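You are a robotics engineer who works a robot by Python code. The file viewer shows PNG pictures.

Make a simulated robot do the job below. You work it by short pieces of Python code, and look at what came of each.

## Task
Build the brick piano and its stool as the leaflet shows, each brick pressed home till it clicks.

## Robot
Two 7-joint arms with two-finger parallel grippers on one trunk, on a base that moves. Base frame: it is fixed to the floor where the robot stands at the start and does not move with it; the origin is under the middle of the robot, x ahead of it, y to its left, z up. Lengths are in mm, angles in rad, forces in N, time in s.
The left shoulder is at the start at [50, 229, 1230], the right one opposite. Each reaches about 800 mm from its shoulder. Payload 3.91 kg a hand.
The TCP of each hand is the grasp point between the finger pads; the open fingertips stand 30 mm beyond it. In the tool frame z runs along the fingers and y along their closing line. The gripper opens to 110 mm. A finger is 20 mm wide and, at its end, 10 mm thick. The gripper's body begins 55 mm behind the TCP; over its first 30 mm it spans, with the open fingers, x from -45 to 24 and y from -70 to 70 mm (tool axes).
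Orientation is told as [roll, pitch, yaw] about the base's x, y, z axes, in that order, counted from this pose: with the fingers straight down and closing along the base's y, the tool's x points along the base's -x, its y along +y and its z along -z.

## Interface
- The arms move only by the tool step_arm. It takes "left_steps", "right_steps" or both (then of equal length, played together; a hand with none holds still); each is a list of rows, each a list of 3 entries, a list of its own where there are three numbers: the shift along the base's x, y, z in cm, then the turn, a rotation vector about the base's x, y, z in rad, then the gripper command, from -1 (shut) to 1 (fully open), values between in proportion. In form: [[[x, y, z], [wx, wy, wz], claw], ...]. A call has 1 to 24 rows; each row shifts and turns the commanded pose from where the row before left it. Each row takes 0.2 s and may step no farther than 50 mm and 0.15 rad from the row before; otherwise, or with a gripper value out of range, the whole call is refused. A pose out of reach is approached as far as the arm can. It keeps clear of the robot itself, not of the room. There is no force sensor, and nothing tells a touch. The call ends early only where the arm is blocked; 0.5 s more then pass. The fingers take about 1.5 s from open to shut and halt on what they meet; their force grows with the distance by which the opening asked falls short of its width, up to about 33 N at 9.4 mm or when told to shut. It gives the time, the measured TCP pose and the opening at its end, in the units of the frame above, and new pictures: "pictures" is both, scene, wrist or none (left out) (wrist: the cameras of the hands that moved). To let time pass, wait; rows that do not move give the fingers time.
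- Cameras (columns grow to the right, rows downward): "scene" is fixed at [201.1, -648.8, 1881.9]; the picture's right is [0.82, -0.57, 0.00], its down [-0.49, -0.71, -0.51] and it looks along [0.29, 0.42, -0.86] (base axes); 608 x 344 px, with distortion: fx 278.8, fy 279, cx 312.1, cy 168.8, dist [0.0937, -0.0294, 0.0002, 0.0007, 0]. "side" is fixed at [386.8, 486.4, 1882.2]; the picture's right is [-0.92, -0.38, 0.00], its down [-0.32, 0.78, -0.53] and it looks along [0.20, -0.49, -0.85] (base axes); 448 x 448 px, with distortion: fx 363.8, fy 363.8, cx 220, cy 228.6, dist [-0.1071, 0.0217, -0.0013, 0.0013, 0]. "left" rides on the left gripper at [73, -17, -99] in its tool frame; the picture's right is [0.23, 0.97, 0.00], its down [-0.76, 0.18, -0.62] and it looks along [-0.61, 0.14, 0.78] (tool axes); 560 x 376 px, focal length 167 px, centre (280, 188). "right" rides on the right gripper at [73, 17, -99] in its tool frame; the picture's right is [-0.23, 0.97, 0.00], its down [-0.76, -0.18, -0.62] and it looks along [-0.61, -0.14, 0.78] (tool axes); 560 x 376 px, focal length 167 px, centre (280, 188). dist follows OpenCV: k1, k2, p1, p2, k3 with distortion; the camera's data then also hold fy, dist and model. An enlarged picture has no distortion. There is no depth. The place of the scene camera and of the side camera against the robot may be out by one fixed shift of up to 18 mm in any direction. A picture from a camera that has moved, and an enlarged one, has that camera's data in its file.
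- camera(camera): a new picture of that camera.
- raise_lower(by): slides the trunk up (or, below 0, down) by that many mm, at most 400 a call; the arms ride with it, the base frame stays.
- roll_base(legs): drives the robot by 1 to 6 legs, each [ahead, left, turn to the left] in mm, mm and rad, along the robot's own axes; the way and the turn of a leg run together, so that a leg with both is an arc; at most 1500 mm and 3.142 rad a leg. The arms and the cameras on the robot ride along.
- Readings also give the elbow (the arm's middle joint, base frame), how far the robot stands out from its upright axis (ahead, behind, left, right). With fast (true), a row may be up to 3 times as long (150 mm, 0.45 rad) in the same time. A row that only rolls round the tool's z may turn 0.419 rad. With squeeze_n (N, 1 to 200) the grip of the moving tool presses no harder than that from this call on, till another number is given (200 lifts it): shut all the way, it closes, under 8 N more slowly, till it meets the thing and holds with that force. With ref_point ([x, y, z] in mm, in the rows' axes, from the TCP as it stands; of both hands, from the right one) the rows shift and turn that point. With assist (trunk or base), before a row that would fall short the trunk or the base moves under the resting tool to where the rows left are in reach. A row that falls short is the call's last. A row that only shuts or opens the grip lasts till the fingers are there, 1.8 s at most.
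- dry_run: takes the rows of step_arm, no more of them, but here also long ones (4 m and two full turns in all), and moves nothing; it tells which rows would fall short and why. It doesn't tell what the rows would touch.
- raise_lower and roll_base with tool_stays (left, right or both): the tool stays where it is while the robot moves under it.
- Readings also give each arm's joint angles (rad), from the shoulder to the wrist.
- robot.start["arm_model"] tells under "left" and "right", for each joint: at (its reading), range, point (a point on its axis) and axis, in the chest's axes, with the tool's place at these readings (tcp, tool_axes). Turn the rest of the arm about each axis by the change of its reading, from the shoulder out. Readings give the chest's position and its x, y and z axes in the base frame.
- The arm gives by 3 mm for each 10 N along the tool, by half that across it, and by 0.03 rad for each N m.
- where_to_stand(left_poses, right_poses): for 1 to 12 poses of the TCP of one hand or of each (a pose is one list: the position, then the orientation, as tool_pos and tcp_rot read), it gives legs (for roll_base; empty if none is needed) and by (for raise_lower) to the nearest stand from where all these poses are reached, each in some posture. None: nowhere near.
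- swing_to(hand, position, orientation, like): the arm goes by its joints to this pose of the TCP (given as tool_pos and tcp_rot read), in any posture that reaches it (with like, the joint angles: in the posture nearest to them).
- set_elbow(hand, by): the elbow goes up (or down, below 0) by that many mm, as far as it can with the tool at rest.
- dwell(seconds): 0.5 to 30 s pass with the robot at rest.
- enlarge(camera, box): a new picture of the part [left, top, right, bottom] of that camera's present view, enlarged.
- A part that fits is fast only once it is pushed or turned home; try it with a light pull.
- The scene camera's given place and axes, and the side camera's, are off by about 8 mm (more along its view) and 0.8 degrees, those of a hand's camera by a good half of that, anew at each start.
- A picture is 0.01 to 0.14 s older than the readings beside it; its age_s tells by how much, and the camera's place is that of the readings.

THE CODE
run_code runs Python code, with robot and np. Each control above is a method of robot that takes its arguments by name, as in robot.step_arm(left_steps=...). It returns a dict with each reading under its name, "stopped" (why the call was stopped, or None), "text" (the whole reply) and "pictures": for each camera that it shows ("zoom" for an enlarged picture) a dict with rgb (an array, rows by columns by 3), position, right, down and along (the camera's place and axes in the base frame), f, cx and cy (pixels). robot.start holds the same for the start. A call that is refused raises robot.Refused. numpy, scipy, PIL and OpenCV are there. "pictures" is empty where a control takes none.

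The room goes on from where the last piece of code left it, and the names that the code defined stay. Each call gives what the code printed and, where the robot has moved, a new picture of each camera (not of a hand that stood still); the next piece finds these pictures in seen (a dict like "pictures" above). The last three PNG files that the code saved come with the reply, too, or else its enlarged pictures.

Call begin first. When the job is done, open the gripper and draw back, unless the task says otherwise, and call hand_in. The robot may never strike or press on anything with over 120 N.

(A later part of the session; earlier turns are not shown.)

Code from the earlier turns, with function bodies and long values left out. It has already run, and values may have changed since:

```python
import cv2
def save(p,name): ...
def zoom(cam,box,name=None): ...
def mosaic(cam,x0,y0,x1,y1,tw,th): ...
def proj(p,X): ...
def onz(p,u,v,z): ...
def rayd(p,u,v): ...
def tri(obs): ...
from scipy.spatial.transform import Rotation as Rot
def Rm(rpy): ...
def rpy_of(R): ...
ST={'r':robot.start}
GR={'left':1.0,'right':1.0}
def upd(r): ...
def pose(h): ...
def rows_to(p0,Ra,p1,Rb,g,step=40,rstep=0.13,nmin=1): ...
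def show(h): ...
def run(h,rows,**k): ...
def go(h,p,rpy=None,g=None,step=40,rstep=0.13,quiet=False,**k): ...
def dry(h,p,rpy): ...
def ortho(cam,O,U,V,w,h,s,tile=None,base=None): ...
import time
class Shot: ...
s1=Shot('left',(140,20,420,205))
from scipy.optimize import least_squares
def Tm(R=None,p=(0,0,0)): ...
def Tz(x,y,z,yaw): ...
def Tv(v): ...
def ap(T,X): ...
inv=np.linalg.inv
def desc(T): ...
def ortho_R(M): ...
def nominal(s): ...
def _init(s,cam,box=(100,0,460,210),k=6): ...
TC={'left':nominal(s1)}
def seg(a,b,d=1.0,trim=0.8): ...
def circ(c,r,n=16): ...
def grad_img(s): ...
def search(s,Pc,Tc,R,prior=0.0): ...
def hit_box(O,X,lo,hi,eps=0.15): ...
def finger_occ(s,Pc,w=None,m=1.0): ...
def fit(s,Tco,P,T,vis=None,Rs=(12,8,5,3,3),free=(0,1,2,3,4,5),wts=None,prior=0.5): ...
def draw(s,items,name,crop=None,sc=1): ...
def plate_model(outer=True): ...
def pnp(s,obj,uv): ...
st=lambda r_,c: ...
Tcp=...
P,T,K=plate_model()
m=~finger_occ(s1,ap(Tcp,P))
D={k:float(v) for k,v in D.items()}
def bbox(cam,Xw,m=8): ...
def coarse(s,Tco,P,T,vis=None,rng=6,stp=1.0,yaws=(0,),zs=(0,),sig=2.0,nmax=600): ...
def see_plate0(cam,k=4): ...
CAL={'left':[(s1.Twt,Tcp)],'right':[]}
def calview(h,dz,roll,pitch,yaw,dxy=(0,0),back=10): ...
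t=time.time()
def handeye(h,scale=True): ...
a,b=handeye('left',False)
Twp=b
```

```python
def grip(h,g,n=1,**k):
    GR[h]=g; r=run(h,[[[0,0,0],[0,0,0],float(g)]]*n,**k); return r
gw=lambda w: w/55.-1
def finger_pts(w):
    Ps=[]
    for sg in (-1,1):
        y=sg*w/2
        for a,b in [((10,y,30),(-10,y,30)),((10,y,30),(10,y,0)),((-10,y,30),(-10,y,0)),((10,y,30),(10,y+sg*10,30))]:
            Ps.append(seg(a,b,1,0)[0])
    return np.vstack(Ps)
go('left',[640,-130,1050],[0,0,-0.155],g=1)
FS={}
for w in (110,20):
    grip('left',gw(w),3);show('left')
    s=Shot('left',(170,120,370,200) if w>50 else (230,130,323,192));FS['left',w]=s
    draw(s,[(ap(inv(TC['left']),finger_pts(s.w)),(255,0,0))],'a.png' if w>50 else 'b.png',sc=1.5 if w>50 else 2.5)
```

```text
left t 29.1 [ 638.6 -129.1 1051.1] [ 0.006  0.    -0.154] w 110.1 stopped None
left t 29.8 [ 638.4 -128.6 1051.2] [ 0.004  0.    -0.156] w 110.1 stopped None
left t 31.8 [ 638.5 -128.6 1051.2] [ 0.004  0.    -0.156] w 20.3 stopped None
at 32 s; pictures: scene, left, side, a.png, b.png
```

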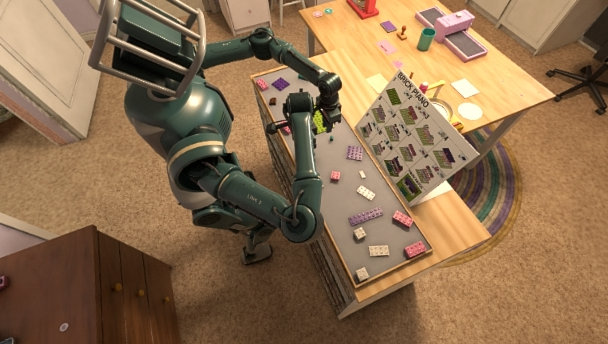

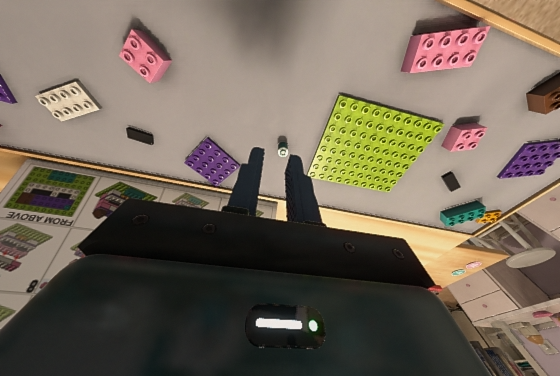

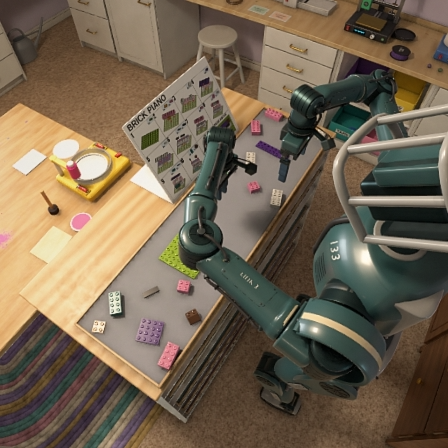

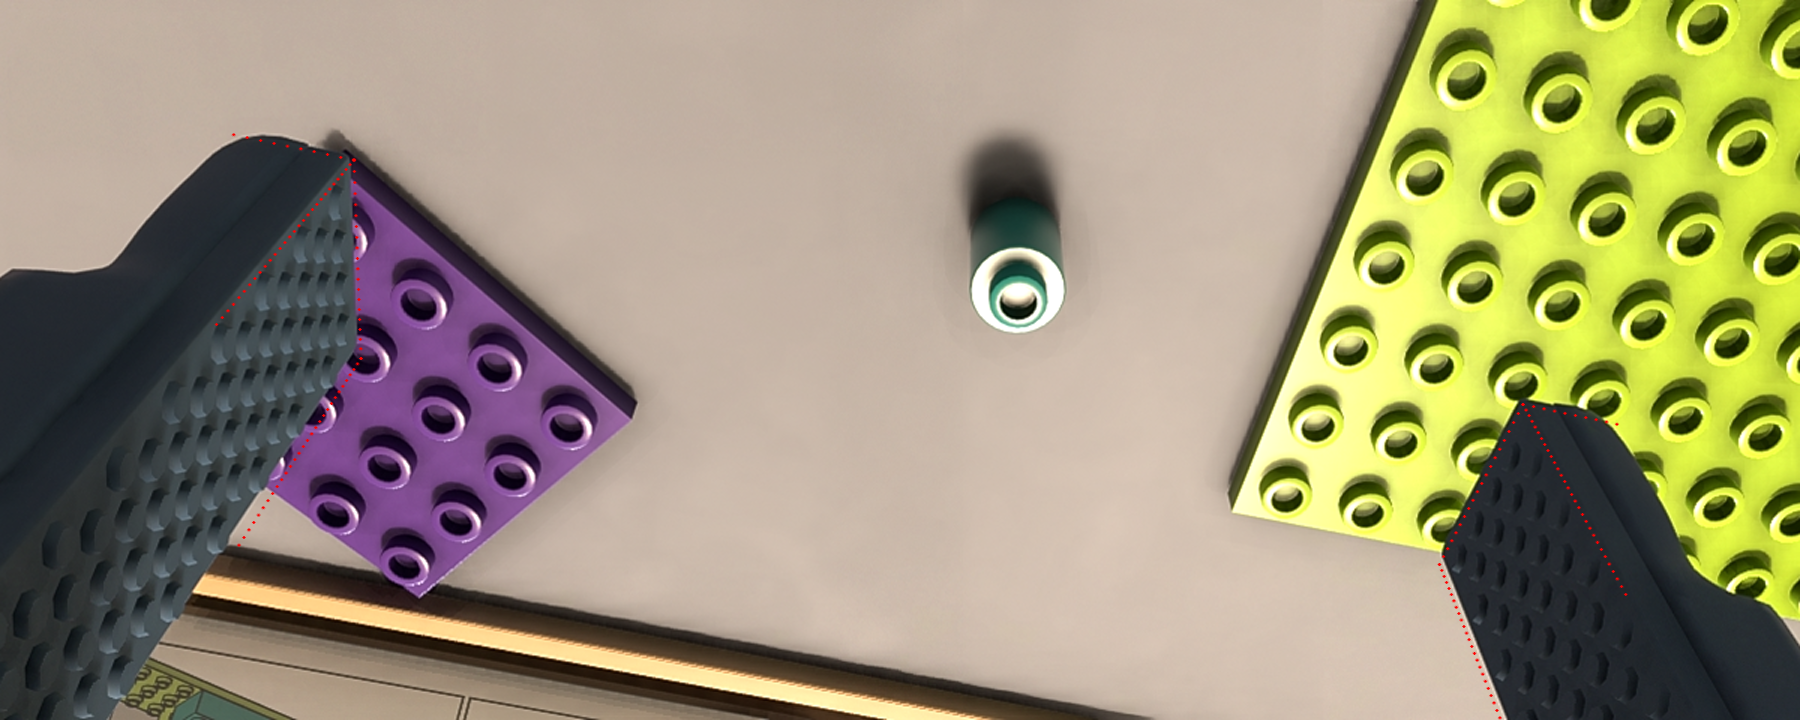

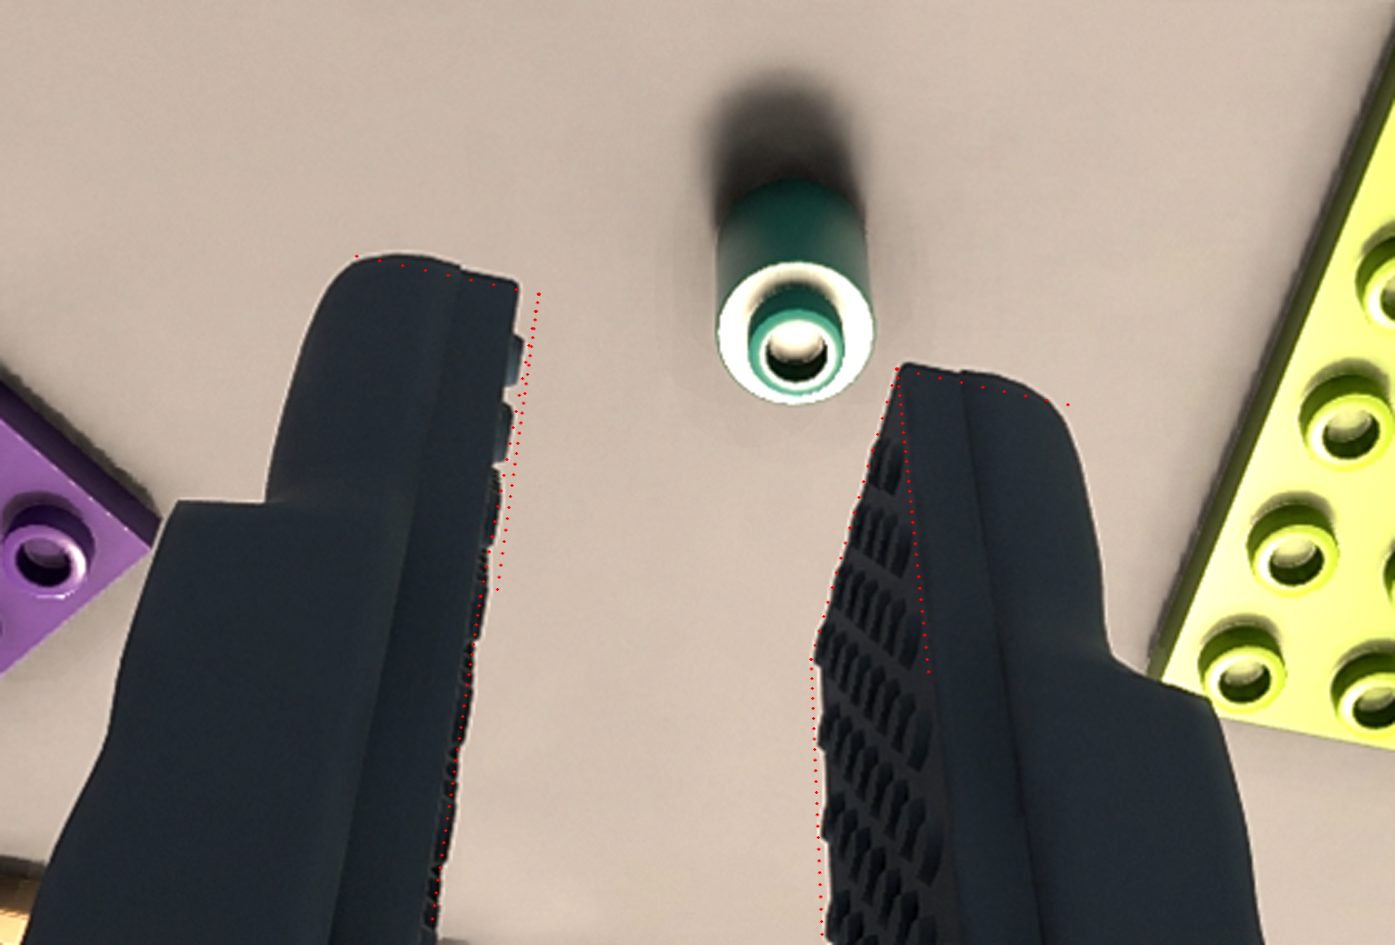

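```python
def fingerfit(h,obs):
    def f(x):
        T=TC[h].copy();T[:3,3]+=x[:3];out=[]
        for s,sg,uv,sc in obs:
            out.append(s.px(ap(inv(T),[10,sg*(s.w/2+x[3]),30]))-((np.array(uv)+.5)/sc-.5))
        return np.concatenate(out)
    sol=least_squares(f,np.zeros(4));print(sol.x.round(2),sol.fun.round(1));return sol.x
a,b=FS['left',110],FS['left',20]
x=fingerfit('left',[(a,-1,(351,154),1.5),(a,1,(1521,401),1.5),(b,-1,(521,282),2.5),(b,1,(899,363),2.5)])
def sortho(s,z,x0,x1,y0,y1,sc,Twc=None):
    Twc=s.Twt@TC[s.cam] if Twc is None else Twc
    jj,ii=np.mgrid[0:int((x1-x0)*sc),0:int((y1-y0)*sc)]
    X=np.stack([x1-jj/sc,y1-ii/sc,z+0*ii],-1);q=s.px(ap(inv(Twc),X)).astype(np.float32)
    im=cv2.remap(s.img,q[...,0],q[...,1],cv2.INTER_LINEAR)
    for xx in range(int(np.ceil(x0/50))*50,int(x1),50):
        j=int((x1-xx)*sc);im[j:j+1,::4]=(0,0,255);cv2.putText(im,str(xx),(2,j-2),0,.5,(0,0,255),1)
    for yy in range(int(np.ceil(y0/50))*50,int(y1),50):
        i=int((y1-yy)*sc);im[::4,i:i+1]=(0,0,255);cv2.putText(im,str(yy),(i+2,14),0,.5,(0,0,255),1)
    return im
go('left',[750,230,1130],[0,0,-0.17],g=1);grip('left',1)
sL=Shot('left',(90,0,470,200),4)
save(sortho(sL,915,540,870,-60,440,3),'a.png')
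```

```text
[ 0.49  0.2  -1.82  0.7 ] [-0.8  0.3 -0.7 -0.9  0.7  0.6  0.9 -0.1]
left t 34.4 [ 749.   226.9 1128.4] [-0.002 -0.001 -0.167] w 109.6 stopped None
at 35 s; pictures: scene, left, side, a.png
```

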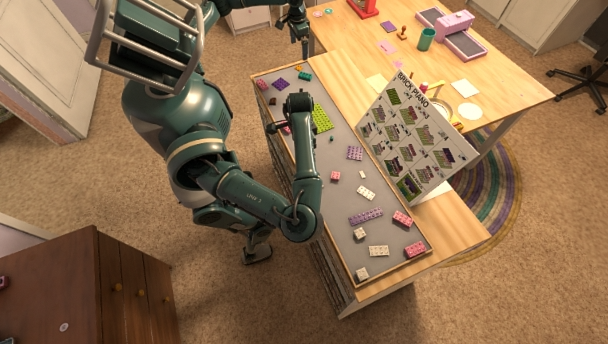

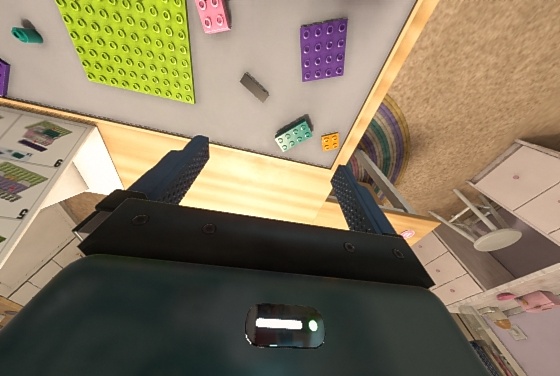

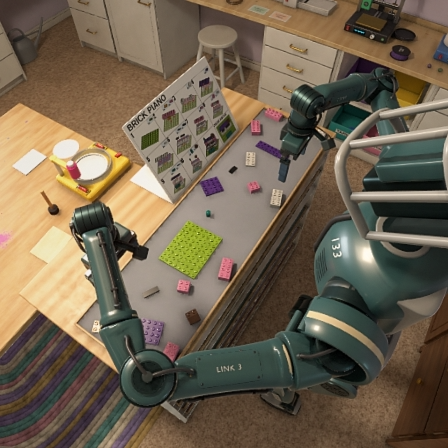

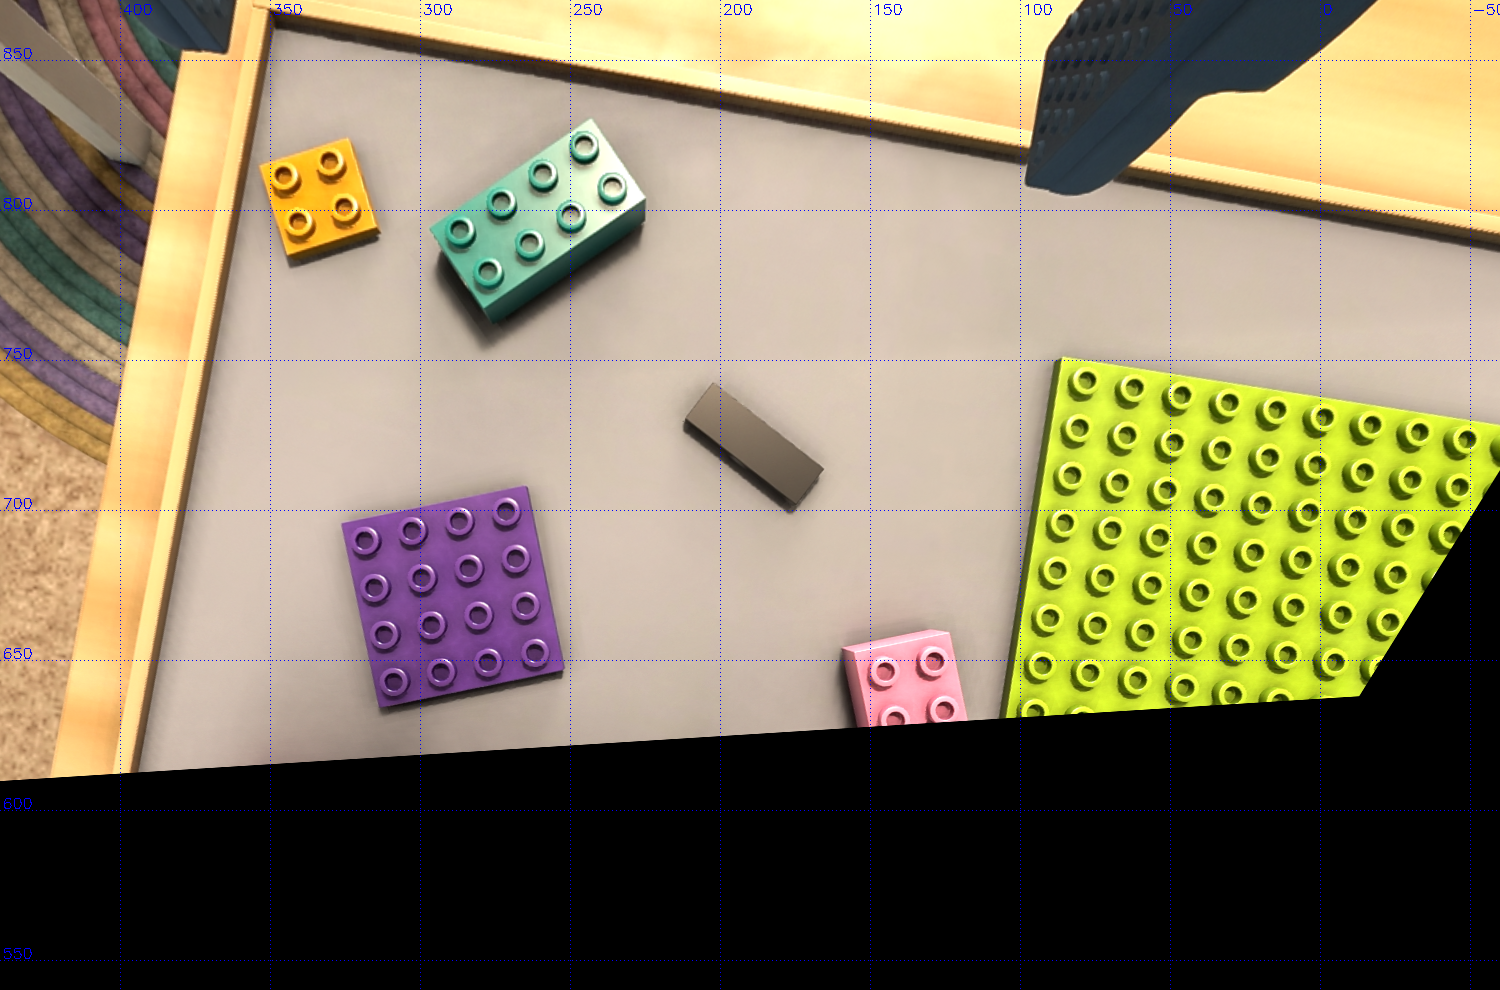

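```python
TC['left'][:3,3]+=x[:3]
ds=np.array([desc(Twt@TC['left']@Tc) for Twt,Tc in CAL['left']]);print(ds)
Twp=Tz(*ds[:,:3].mean(0),ds[:,5].mean());print(desc(Twp))
go('left',[580,200,1130],[0,0,-0.17],g=1)
sL2=Shot('left',(90,0,470,200),4)
save(sortho(sL2,920,500,800,-60,440,3),'a.png')
go('left',[560,360,1130],[0,0,-0.17],g=1)
go('right',[600,-100,1080],[0,0,-0.155]);print(ST['r']['text'])
s=Shot('right',(200,100,300,160),2);TC['right']=nominal(s);print(TC['right'])
for a in [(90,0,0,0),(90,0,0,0.8),(90,0,0,1.57),(100,-0.3,0,0.8),(100,0,-0.35,0),(100,0,0,-0.8),(90,0,0,-1.57)]:
    dz,roll,pitch,yaw=a
    R=Rot.from_euler('z',yaw-0.153).as_matrix()@Rm([roll,pitch,0]);p=Twp[:3,3]-R[:,2]*dz-R[:,0]*10
    print(a,dry('right',p,rpy_of(R)))
```

```text
[[674.75    16.8    913.54     0.0017  -0.0008  -0.1552]
 [675.63    15.43   914.17    -0.0004  -0.0018  -0.1571]
 [676.74    15.85   913.78    -0.0006   0.0011  -0.1576]
 [675.74    15.94   914.63    -0.0004   0.0004  -0.1527]
 [675.98    16.2    913.6      0.0003  -0.0005  -0.1561]
 [674.5     15.86   914.05    -0.0014   0.0001  -0.1569]
 [676.01    16.27   913.23    -0.0006  -0.0007  -0.1542]
 [677.75    16.55   913.85     0.0023   0.0002  -0.1567]]
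[675.89    16.11   913.86     0.       0.      -0.1558]
left t 36.3 [ 583.   200.7 1130.8] [ 0.    -0.004 -0.174] w 109.6 stopped None
left t 37.7 [ 557.3  362.9 1129.1] [-0.003 -0.004 -0.173] w 109.6 stopped None
right t 39.1 [ 599.4 -100.  1080.8] [-0.003  0.007 -0.156] w 110.0 stopped None
time: 39.1
left_tool_pos: [557.5, 362.4, 1129.0]
left_tcp_rot: [-0.002, -0.002, -0.173]
left_gripper_width: 109.6
left_joint angles: [1.808, 1.55, -1.466, 2.192, 1.778, -1.843, 0.677]
left_elbow: [353.9, 564.5, 1232.2]
right_tool_pos: [599.4, -100.0, 1080.8]
right_tcp_rot: [-0.003, 0.007, -0.156]
right_gripper_width: 110.0
right_joint angles: [1.613, 0.471, -1.48, 1.751, -1.511, 1.676, -1.881]
right_elbow: [446.9, -356.6, 1238.8]
right joints allow a turn about the tool's z of: [4.887, -1.047]
trunk travel left (down, up): [-450.0, 53.0]
robot x, y, heading: [185.2, 52.6, -0.177]
stands out: [483.0, 295.0, 600.0, 410.0]
chest position: [182.9, 48.2, 1226.1]
chest axes: [[0.9837, -0.1798, 0.0001], [0.1798, 0.9837, 0.0], [-0.0001, 0.0, 1.0]]
[[ -0.22833233  -0.76120874  -0.60698073  73.64306727]
 [  0.97358288  -0.17906649  -0.14167414  15.56208291]
 [ -0.00084631  -0.62329483   0.78198647 -98.83405394]
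 [  0.           0.           0.           1.        ]]
(90, 0, 0, 0) every row is in reach
(90, 0, 0, 0.8) every row is in reach
(90, 0, 0, 1.57) right hand would fall short: row 5, 6 (row 5: joint 7 at its end (1 is at the shoulder); short by 24.0 mm and 0.227 rad; another posture of the arm reaches the last pose; with assist the robot looks for a place from which the rows are in reach)
(100, -0.3, 0, 0.8) every row is in reach
(100, 0, -0.35, 0) every row is in reach
(100, 0, 0, -0.8) every row is in reach
(90, 0, 0, -1.57) every row is in reach
at 39 s; pictures: scene, right, left, side, a.png
```

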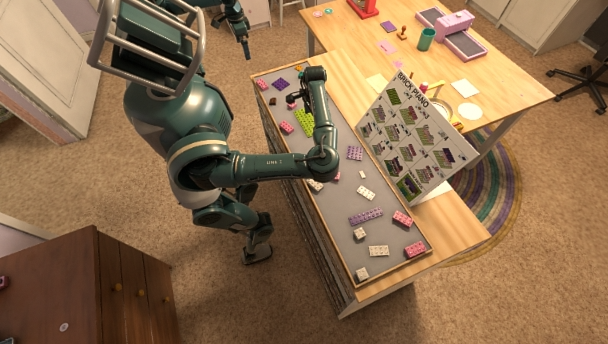

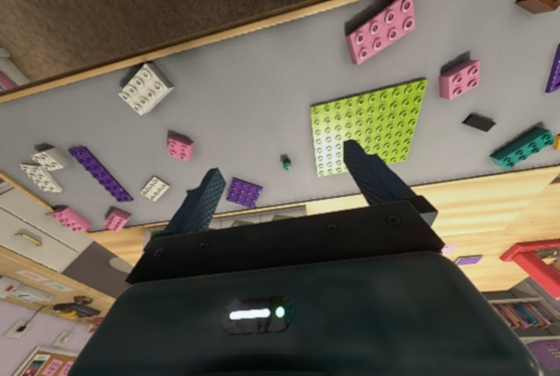

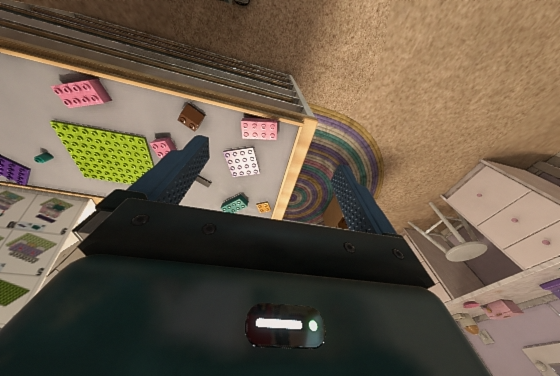

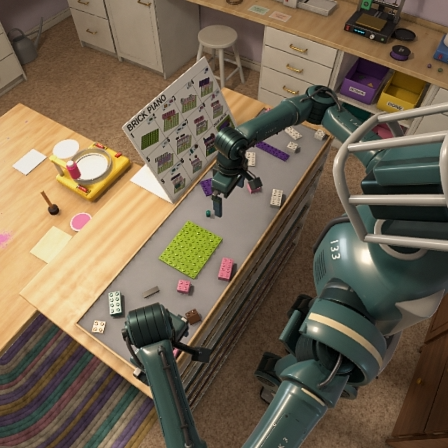

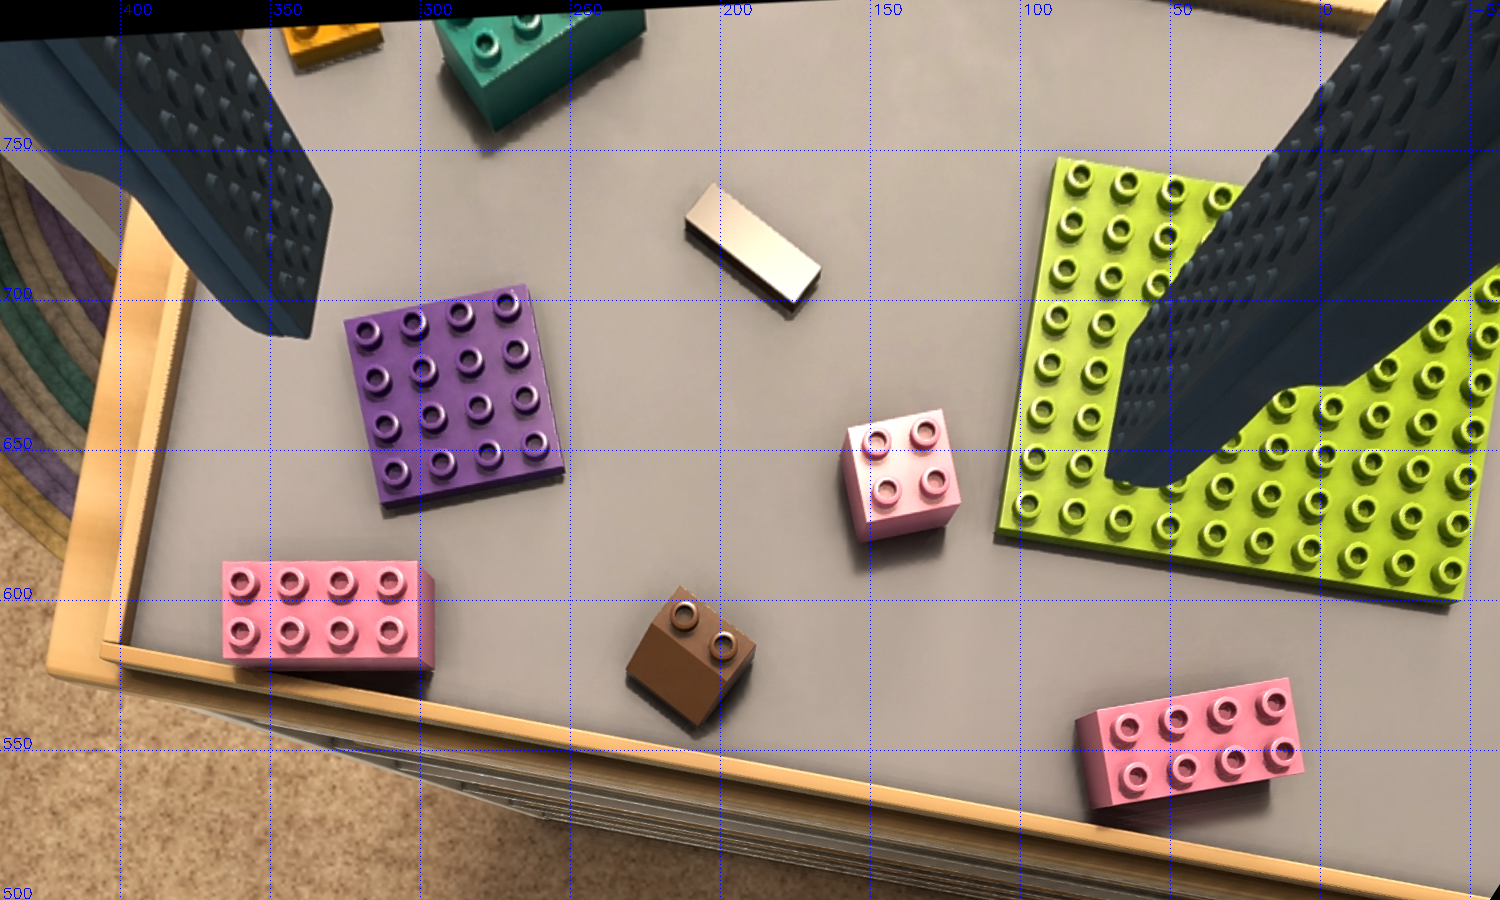

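```python
for a in [(90,0,0,0),(90,0,0,0.8),(100,-0.3,0,0.5),(100,0,-0.35,0),(100,0,0,-0.8),(90,0,0,-1.57),(70,0,0,-1.57),(70,0,0,0)]:
    calview('right',*a)
a,b=handeye('right',False);print(a.round(4),desc(b))
TC['right']=a
go('right',[560,-160,1050],[0,0,-0.155],g=1)
for w in (110,20):
    grip('right',gw(w),3);show('right')
    s=Shot('right',(190,120,390,200) if w>50 else (237,130,330,192));FS['right',w]=s
    draw(s,[(ap(inv(TC['right']),finger_pts(s.w+1.4)),(255,0,0))],'a.png' if w>50 else 'b.png',sc=1.5 if w>50 else 2.5)
```

```text
right t 40.5 [ 685.3   16.8 1002.9] [ 0.001 -0.003 -0.154] w 110.0 stopped None
   plate [678.27    13.84   910.31     0.0044  -0.0043  -0.1579] 0.91 0.25 2994
right t 42.2 [ 683.9   22.2 1003.9] [ 0.003 -0.004  0.65 ] w 110.0 stopped None
   plate [678.75    15.15   911.07     0.0019  -0.0013  -0.1589] 0.95 0.27 3040
right t 44.1 [ 675.2   46.4 1008. ] [-0.305  0.     0.346] w 110.0 stopped None
   plate [679.9     14.4    910.85     0.0055  -0.0044  -0.1581] 0.95 0.27 3026
right t 45.5 [ 650.3   20.  1011.1] [ 0.005 -0.349 -0.156] w 110.0 stopped None
   plate [678.81    13.41   910.52     0.0047  -0.0025  -0.1597] 0.96 0.33 3040
right t 47.5 [ 681.2    8.3 1015.1] [ 0.002  0.001 -0.95 ] w 110.0 stopped None
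   plate [674.34    13.84   911.14     0.0033  -0.0026  -0.1582] 0.97 0.25 3081
right t 49.0 [ 675.5    5.2 1002.9] [ 0.001 -0.001 -1.727] w 110.0 stopped None
   plate [672.99    13.99   910.87    -0.001   -0.0024  -0.1613] 0.97 0.23 3095
right t 50.3 [676.    7.1 985.5] [ 0.    -0.001 -1.722] w 110.0 stopped None
   plate [674.28    15.34   911.67    -0.0013  -0.0019  -0.1597] 0.98 0.24 3084
right t 53.3 [685.3  14.5 983.7] [-0.005  0.003 -0.143] w 110.0 stopped None
   plate [677.02    13.31   910.86     0.0036  -0.0031  -0.1612] 0.91 0.29 2835
[ 1.9543  0.2252 -3.532   0.0017  0.0021 -0.0076  0.2191  0.0839 -0.3478  0.0033  0.    ]
[   0.4146    0.8063    0.9754    0.0007    0.0029    0.0033    0.2574    0.2435    1.2363    0.0043 1000.    ]
[[ 0.47 -0.23 -0.38  1.71  1.99  1.83]
 [-0.36 -0.13  0.37 -2.37 -0.03  0.86]
 [ 0.87 -0.3  -0.61  0.05  2.21 -0.04]
 [-0.01 -0.04 -1.05 -0.68  0.22 -1.1 ]
 [-0.71  0.65  0.41  1.52 -2.89  1.49]
 [ 0.93  0.42  0.16 -0.33 -1.31 -1.61]
 [-0.64 -0.74  0.95 -0.78 -1.02  0.04]
 [-0.55  0.38  0.15  0.89  0.83 -1.47]]
[[  -0.2213   -0.7639   -0.6062   75.1693]
 [   0.9752   -0.1719   -0.1394   17.9249]
 [   0.0023   -0.622     0.783  -101.738 ]
 [   0.        0.        0.        1.    ]] [676.12    16.16   913.51     0.       0.      -0.1525]
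right t 55.0 [ 561.7 -160.  1050.6] [-0.001 -0.008 -0.162] w 110.0 stopped None
right t 55.7 [ 561.4 -160.  1050.9] [-0.004 -0.007 -0.16 ] w 110.0 stopped None
right t 57.7 [ 561.5 -159.9 1050.9] [-0.004 -0.007 -0.16 ] w 20.6 stopped None
at 58 s; pictures: scene, right, side, a.png, b.png
```

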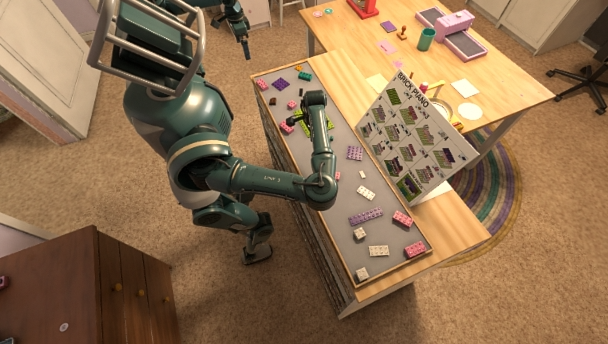

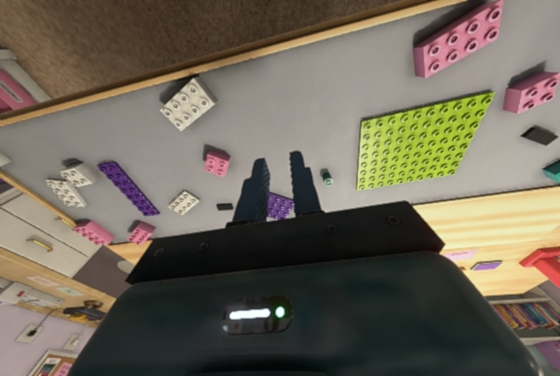

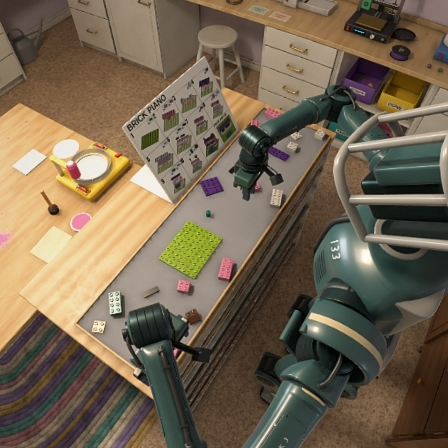

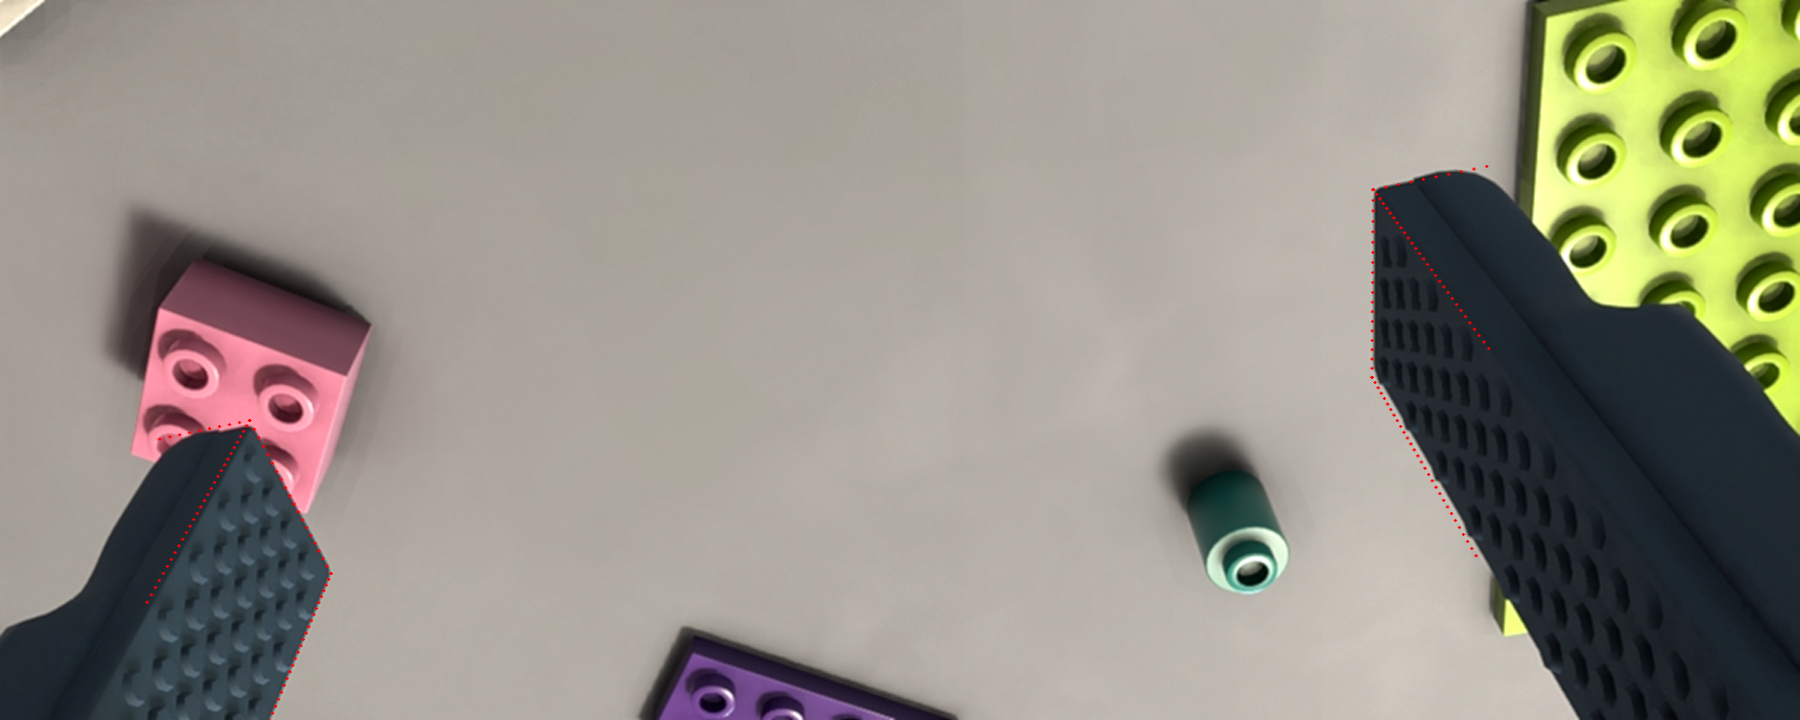

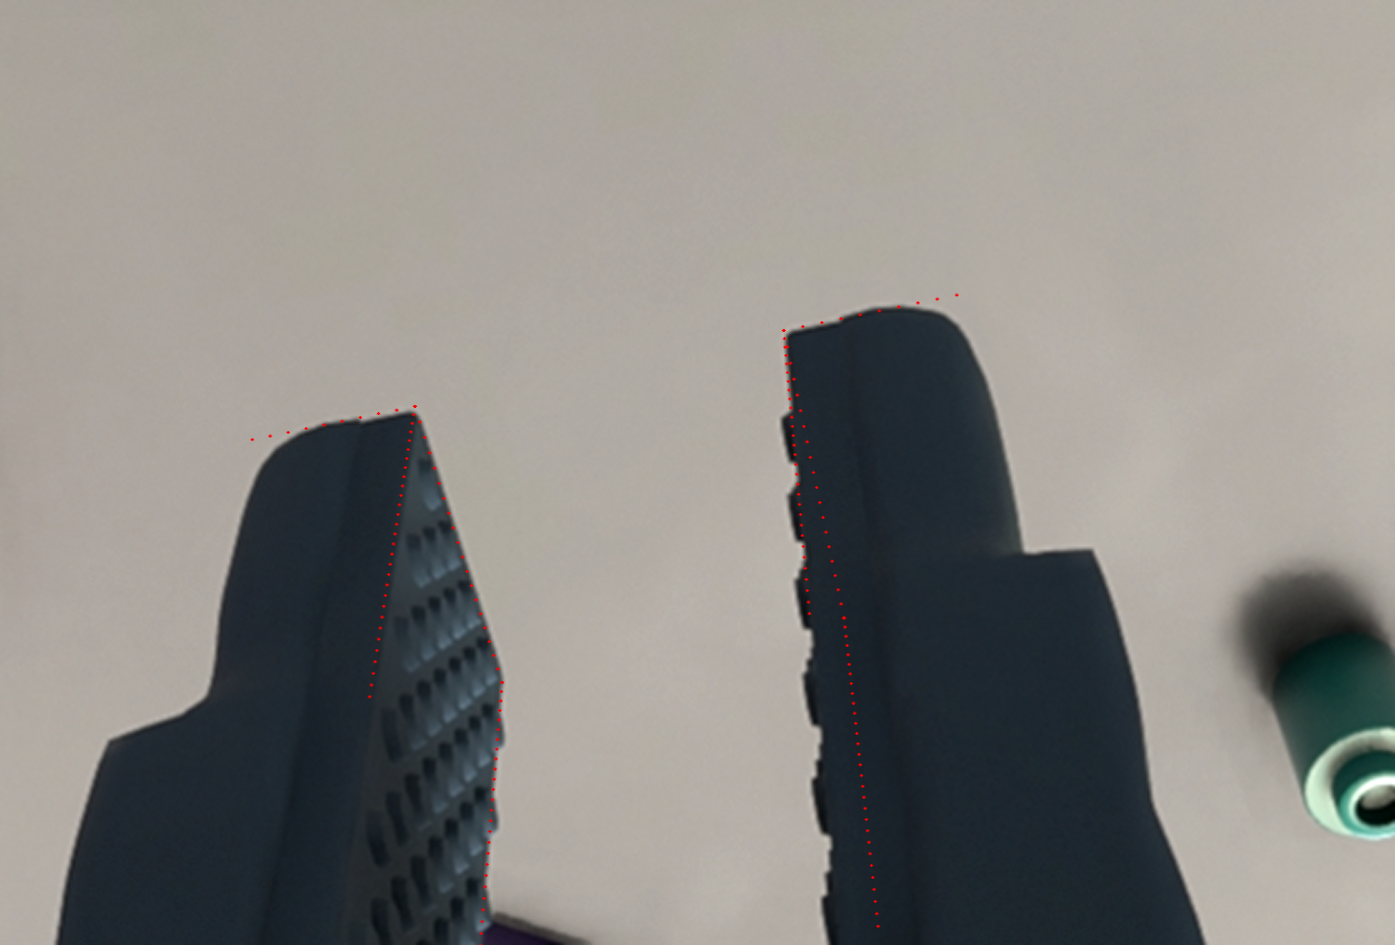

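```python
def fingerfit(h,obs):
    def mk(x):
        T=TC[h].copy();T[:3,3]+=x[:3];T[:3,:3]=Rot.from_euler('z',x[4]).as_matrix()@T[:3,:3];return T
    def f(x):
        T=mk(x);out=[]
        for s,sg,uv,sc in obs:
            out.append(s.px(ap(inv(T),[10,sg*(s.w/2+x[3]),30]))-((np.array(uv)+.5)/sc-.5))
        return np.r_[np.concatenate(out),x[4]/0.004]
    sol=least_squares(f,np.zeros(5),x_scale=[1,1,1,1,.01]);print(sol.x.round(4),sol.fun.round(1));return mk(sol.x)
a,b=FS['left',110],FS['left',20]
TC['left']=fingerfit('left',[(a,-1,(351,154),1.5),(a,1,(1521,401),1.5),(b,-1,(521,282),2.5),(b,1,(899,363),2.5)])
a,b=FS['right',110],FS['right',20]
TC['right']=fingerfit('right',[(a,-1,(250,426),1.5),(a,1,(1375,189),1.5),(b,-1,(416,411),2.5),(b,1,(785,333),2.5)])
for h in TC:
    ds=np.array([desc(Twt@TC[h]@Tc) for Twt,Tc in CAL[h]]);print(h,ds.mean(0).round(4),ds.std(0).round(4),TC[h][:3,3])
go('right',[520,-240,1150],[0,0,-0.17],g=-1);grip('right',-1)
sR=Shot('right',(110,0,450,200),4)
save(sortho(sR,915,440,800,-420,-40,3.5),'a.png')
go('right',[470,-500,1150],[0,0,-0.17])
sR2=Shot('right',(110,0,450,200),4)
save(sortho(sR2,915,370,730,-700,-320,3.5),'b.png')
```

```text
[-0.0094 -0.0676  0.0003  0.7042 -0.001 ] [-0.8 -0.1 -0.8 -0.6  0.7  0.6  0.9  0.  -0.2]
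[-0.0117  0.22    0.4758  0.6944  0.0046] [-0.  -0.7  0.1  0.2 -0.1  0.1 -0.   0.3  1.1]
left [675.8812  16.1125 913.8538   0.0001  -0.0003  -0.1549] [0.9678 0.4099 0.4031 0.0012 0.0008 0.0016] [ 72.61093818 -12.91089768 -98.42076387]
right [676.1438  16.1788 913.04     0.0012  -0.0007  -0.1569] [0.7203 0.4346 0.5942 0.0013 0.0013 0.0013] [  75.15757992   18.14484174 -101.26224605]
right t 59.0 [ 519.  -239.7 1147.5] [ 0.004 -0.002 -0.169] w 0.0 stopped None
right t 61.3 [ 469.7 -500.2 1150.9] [ 0.004  0.001 -0.171] w 0.0 stopped None
at 61 s; pictures: scene, right, side, a.png, b.png
```

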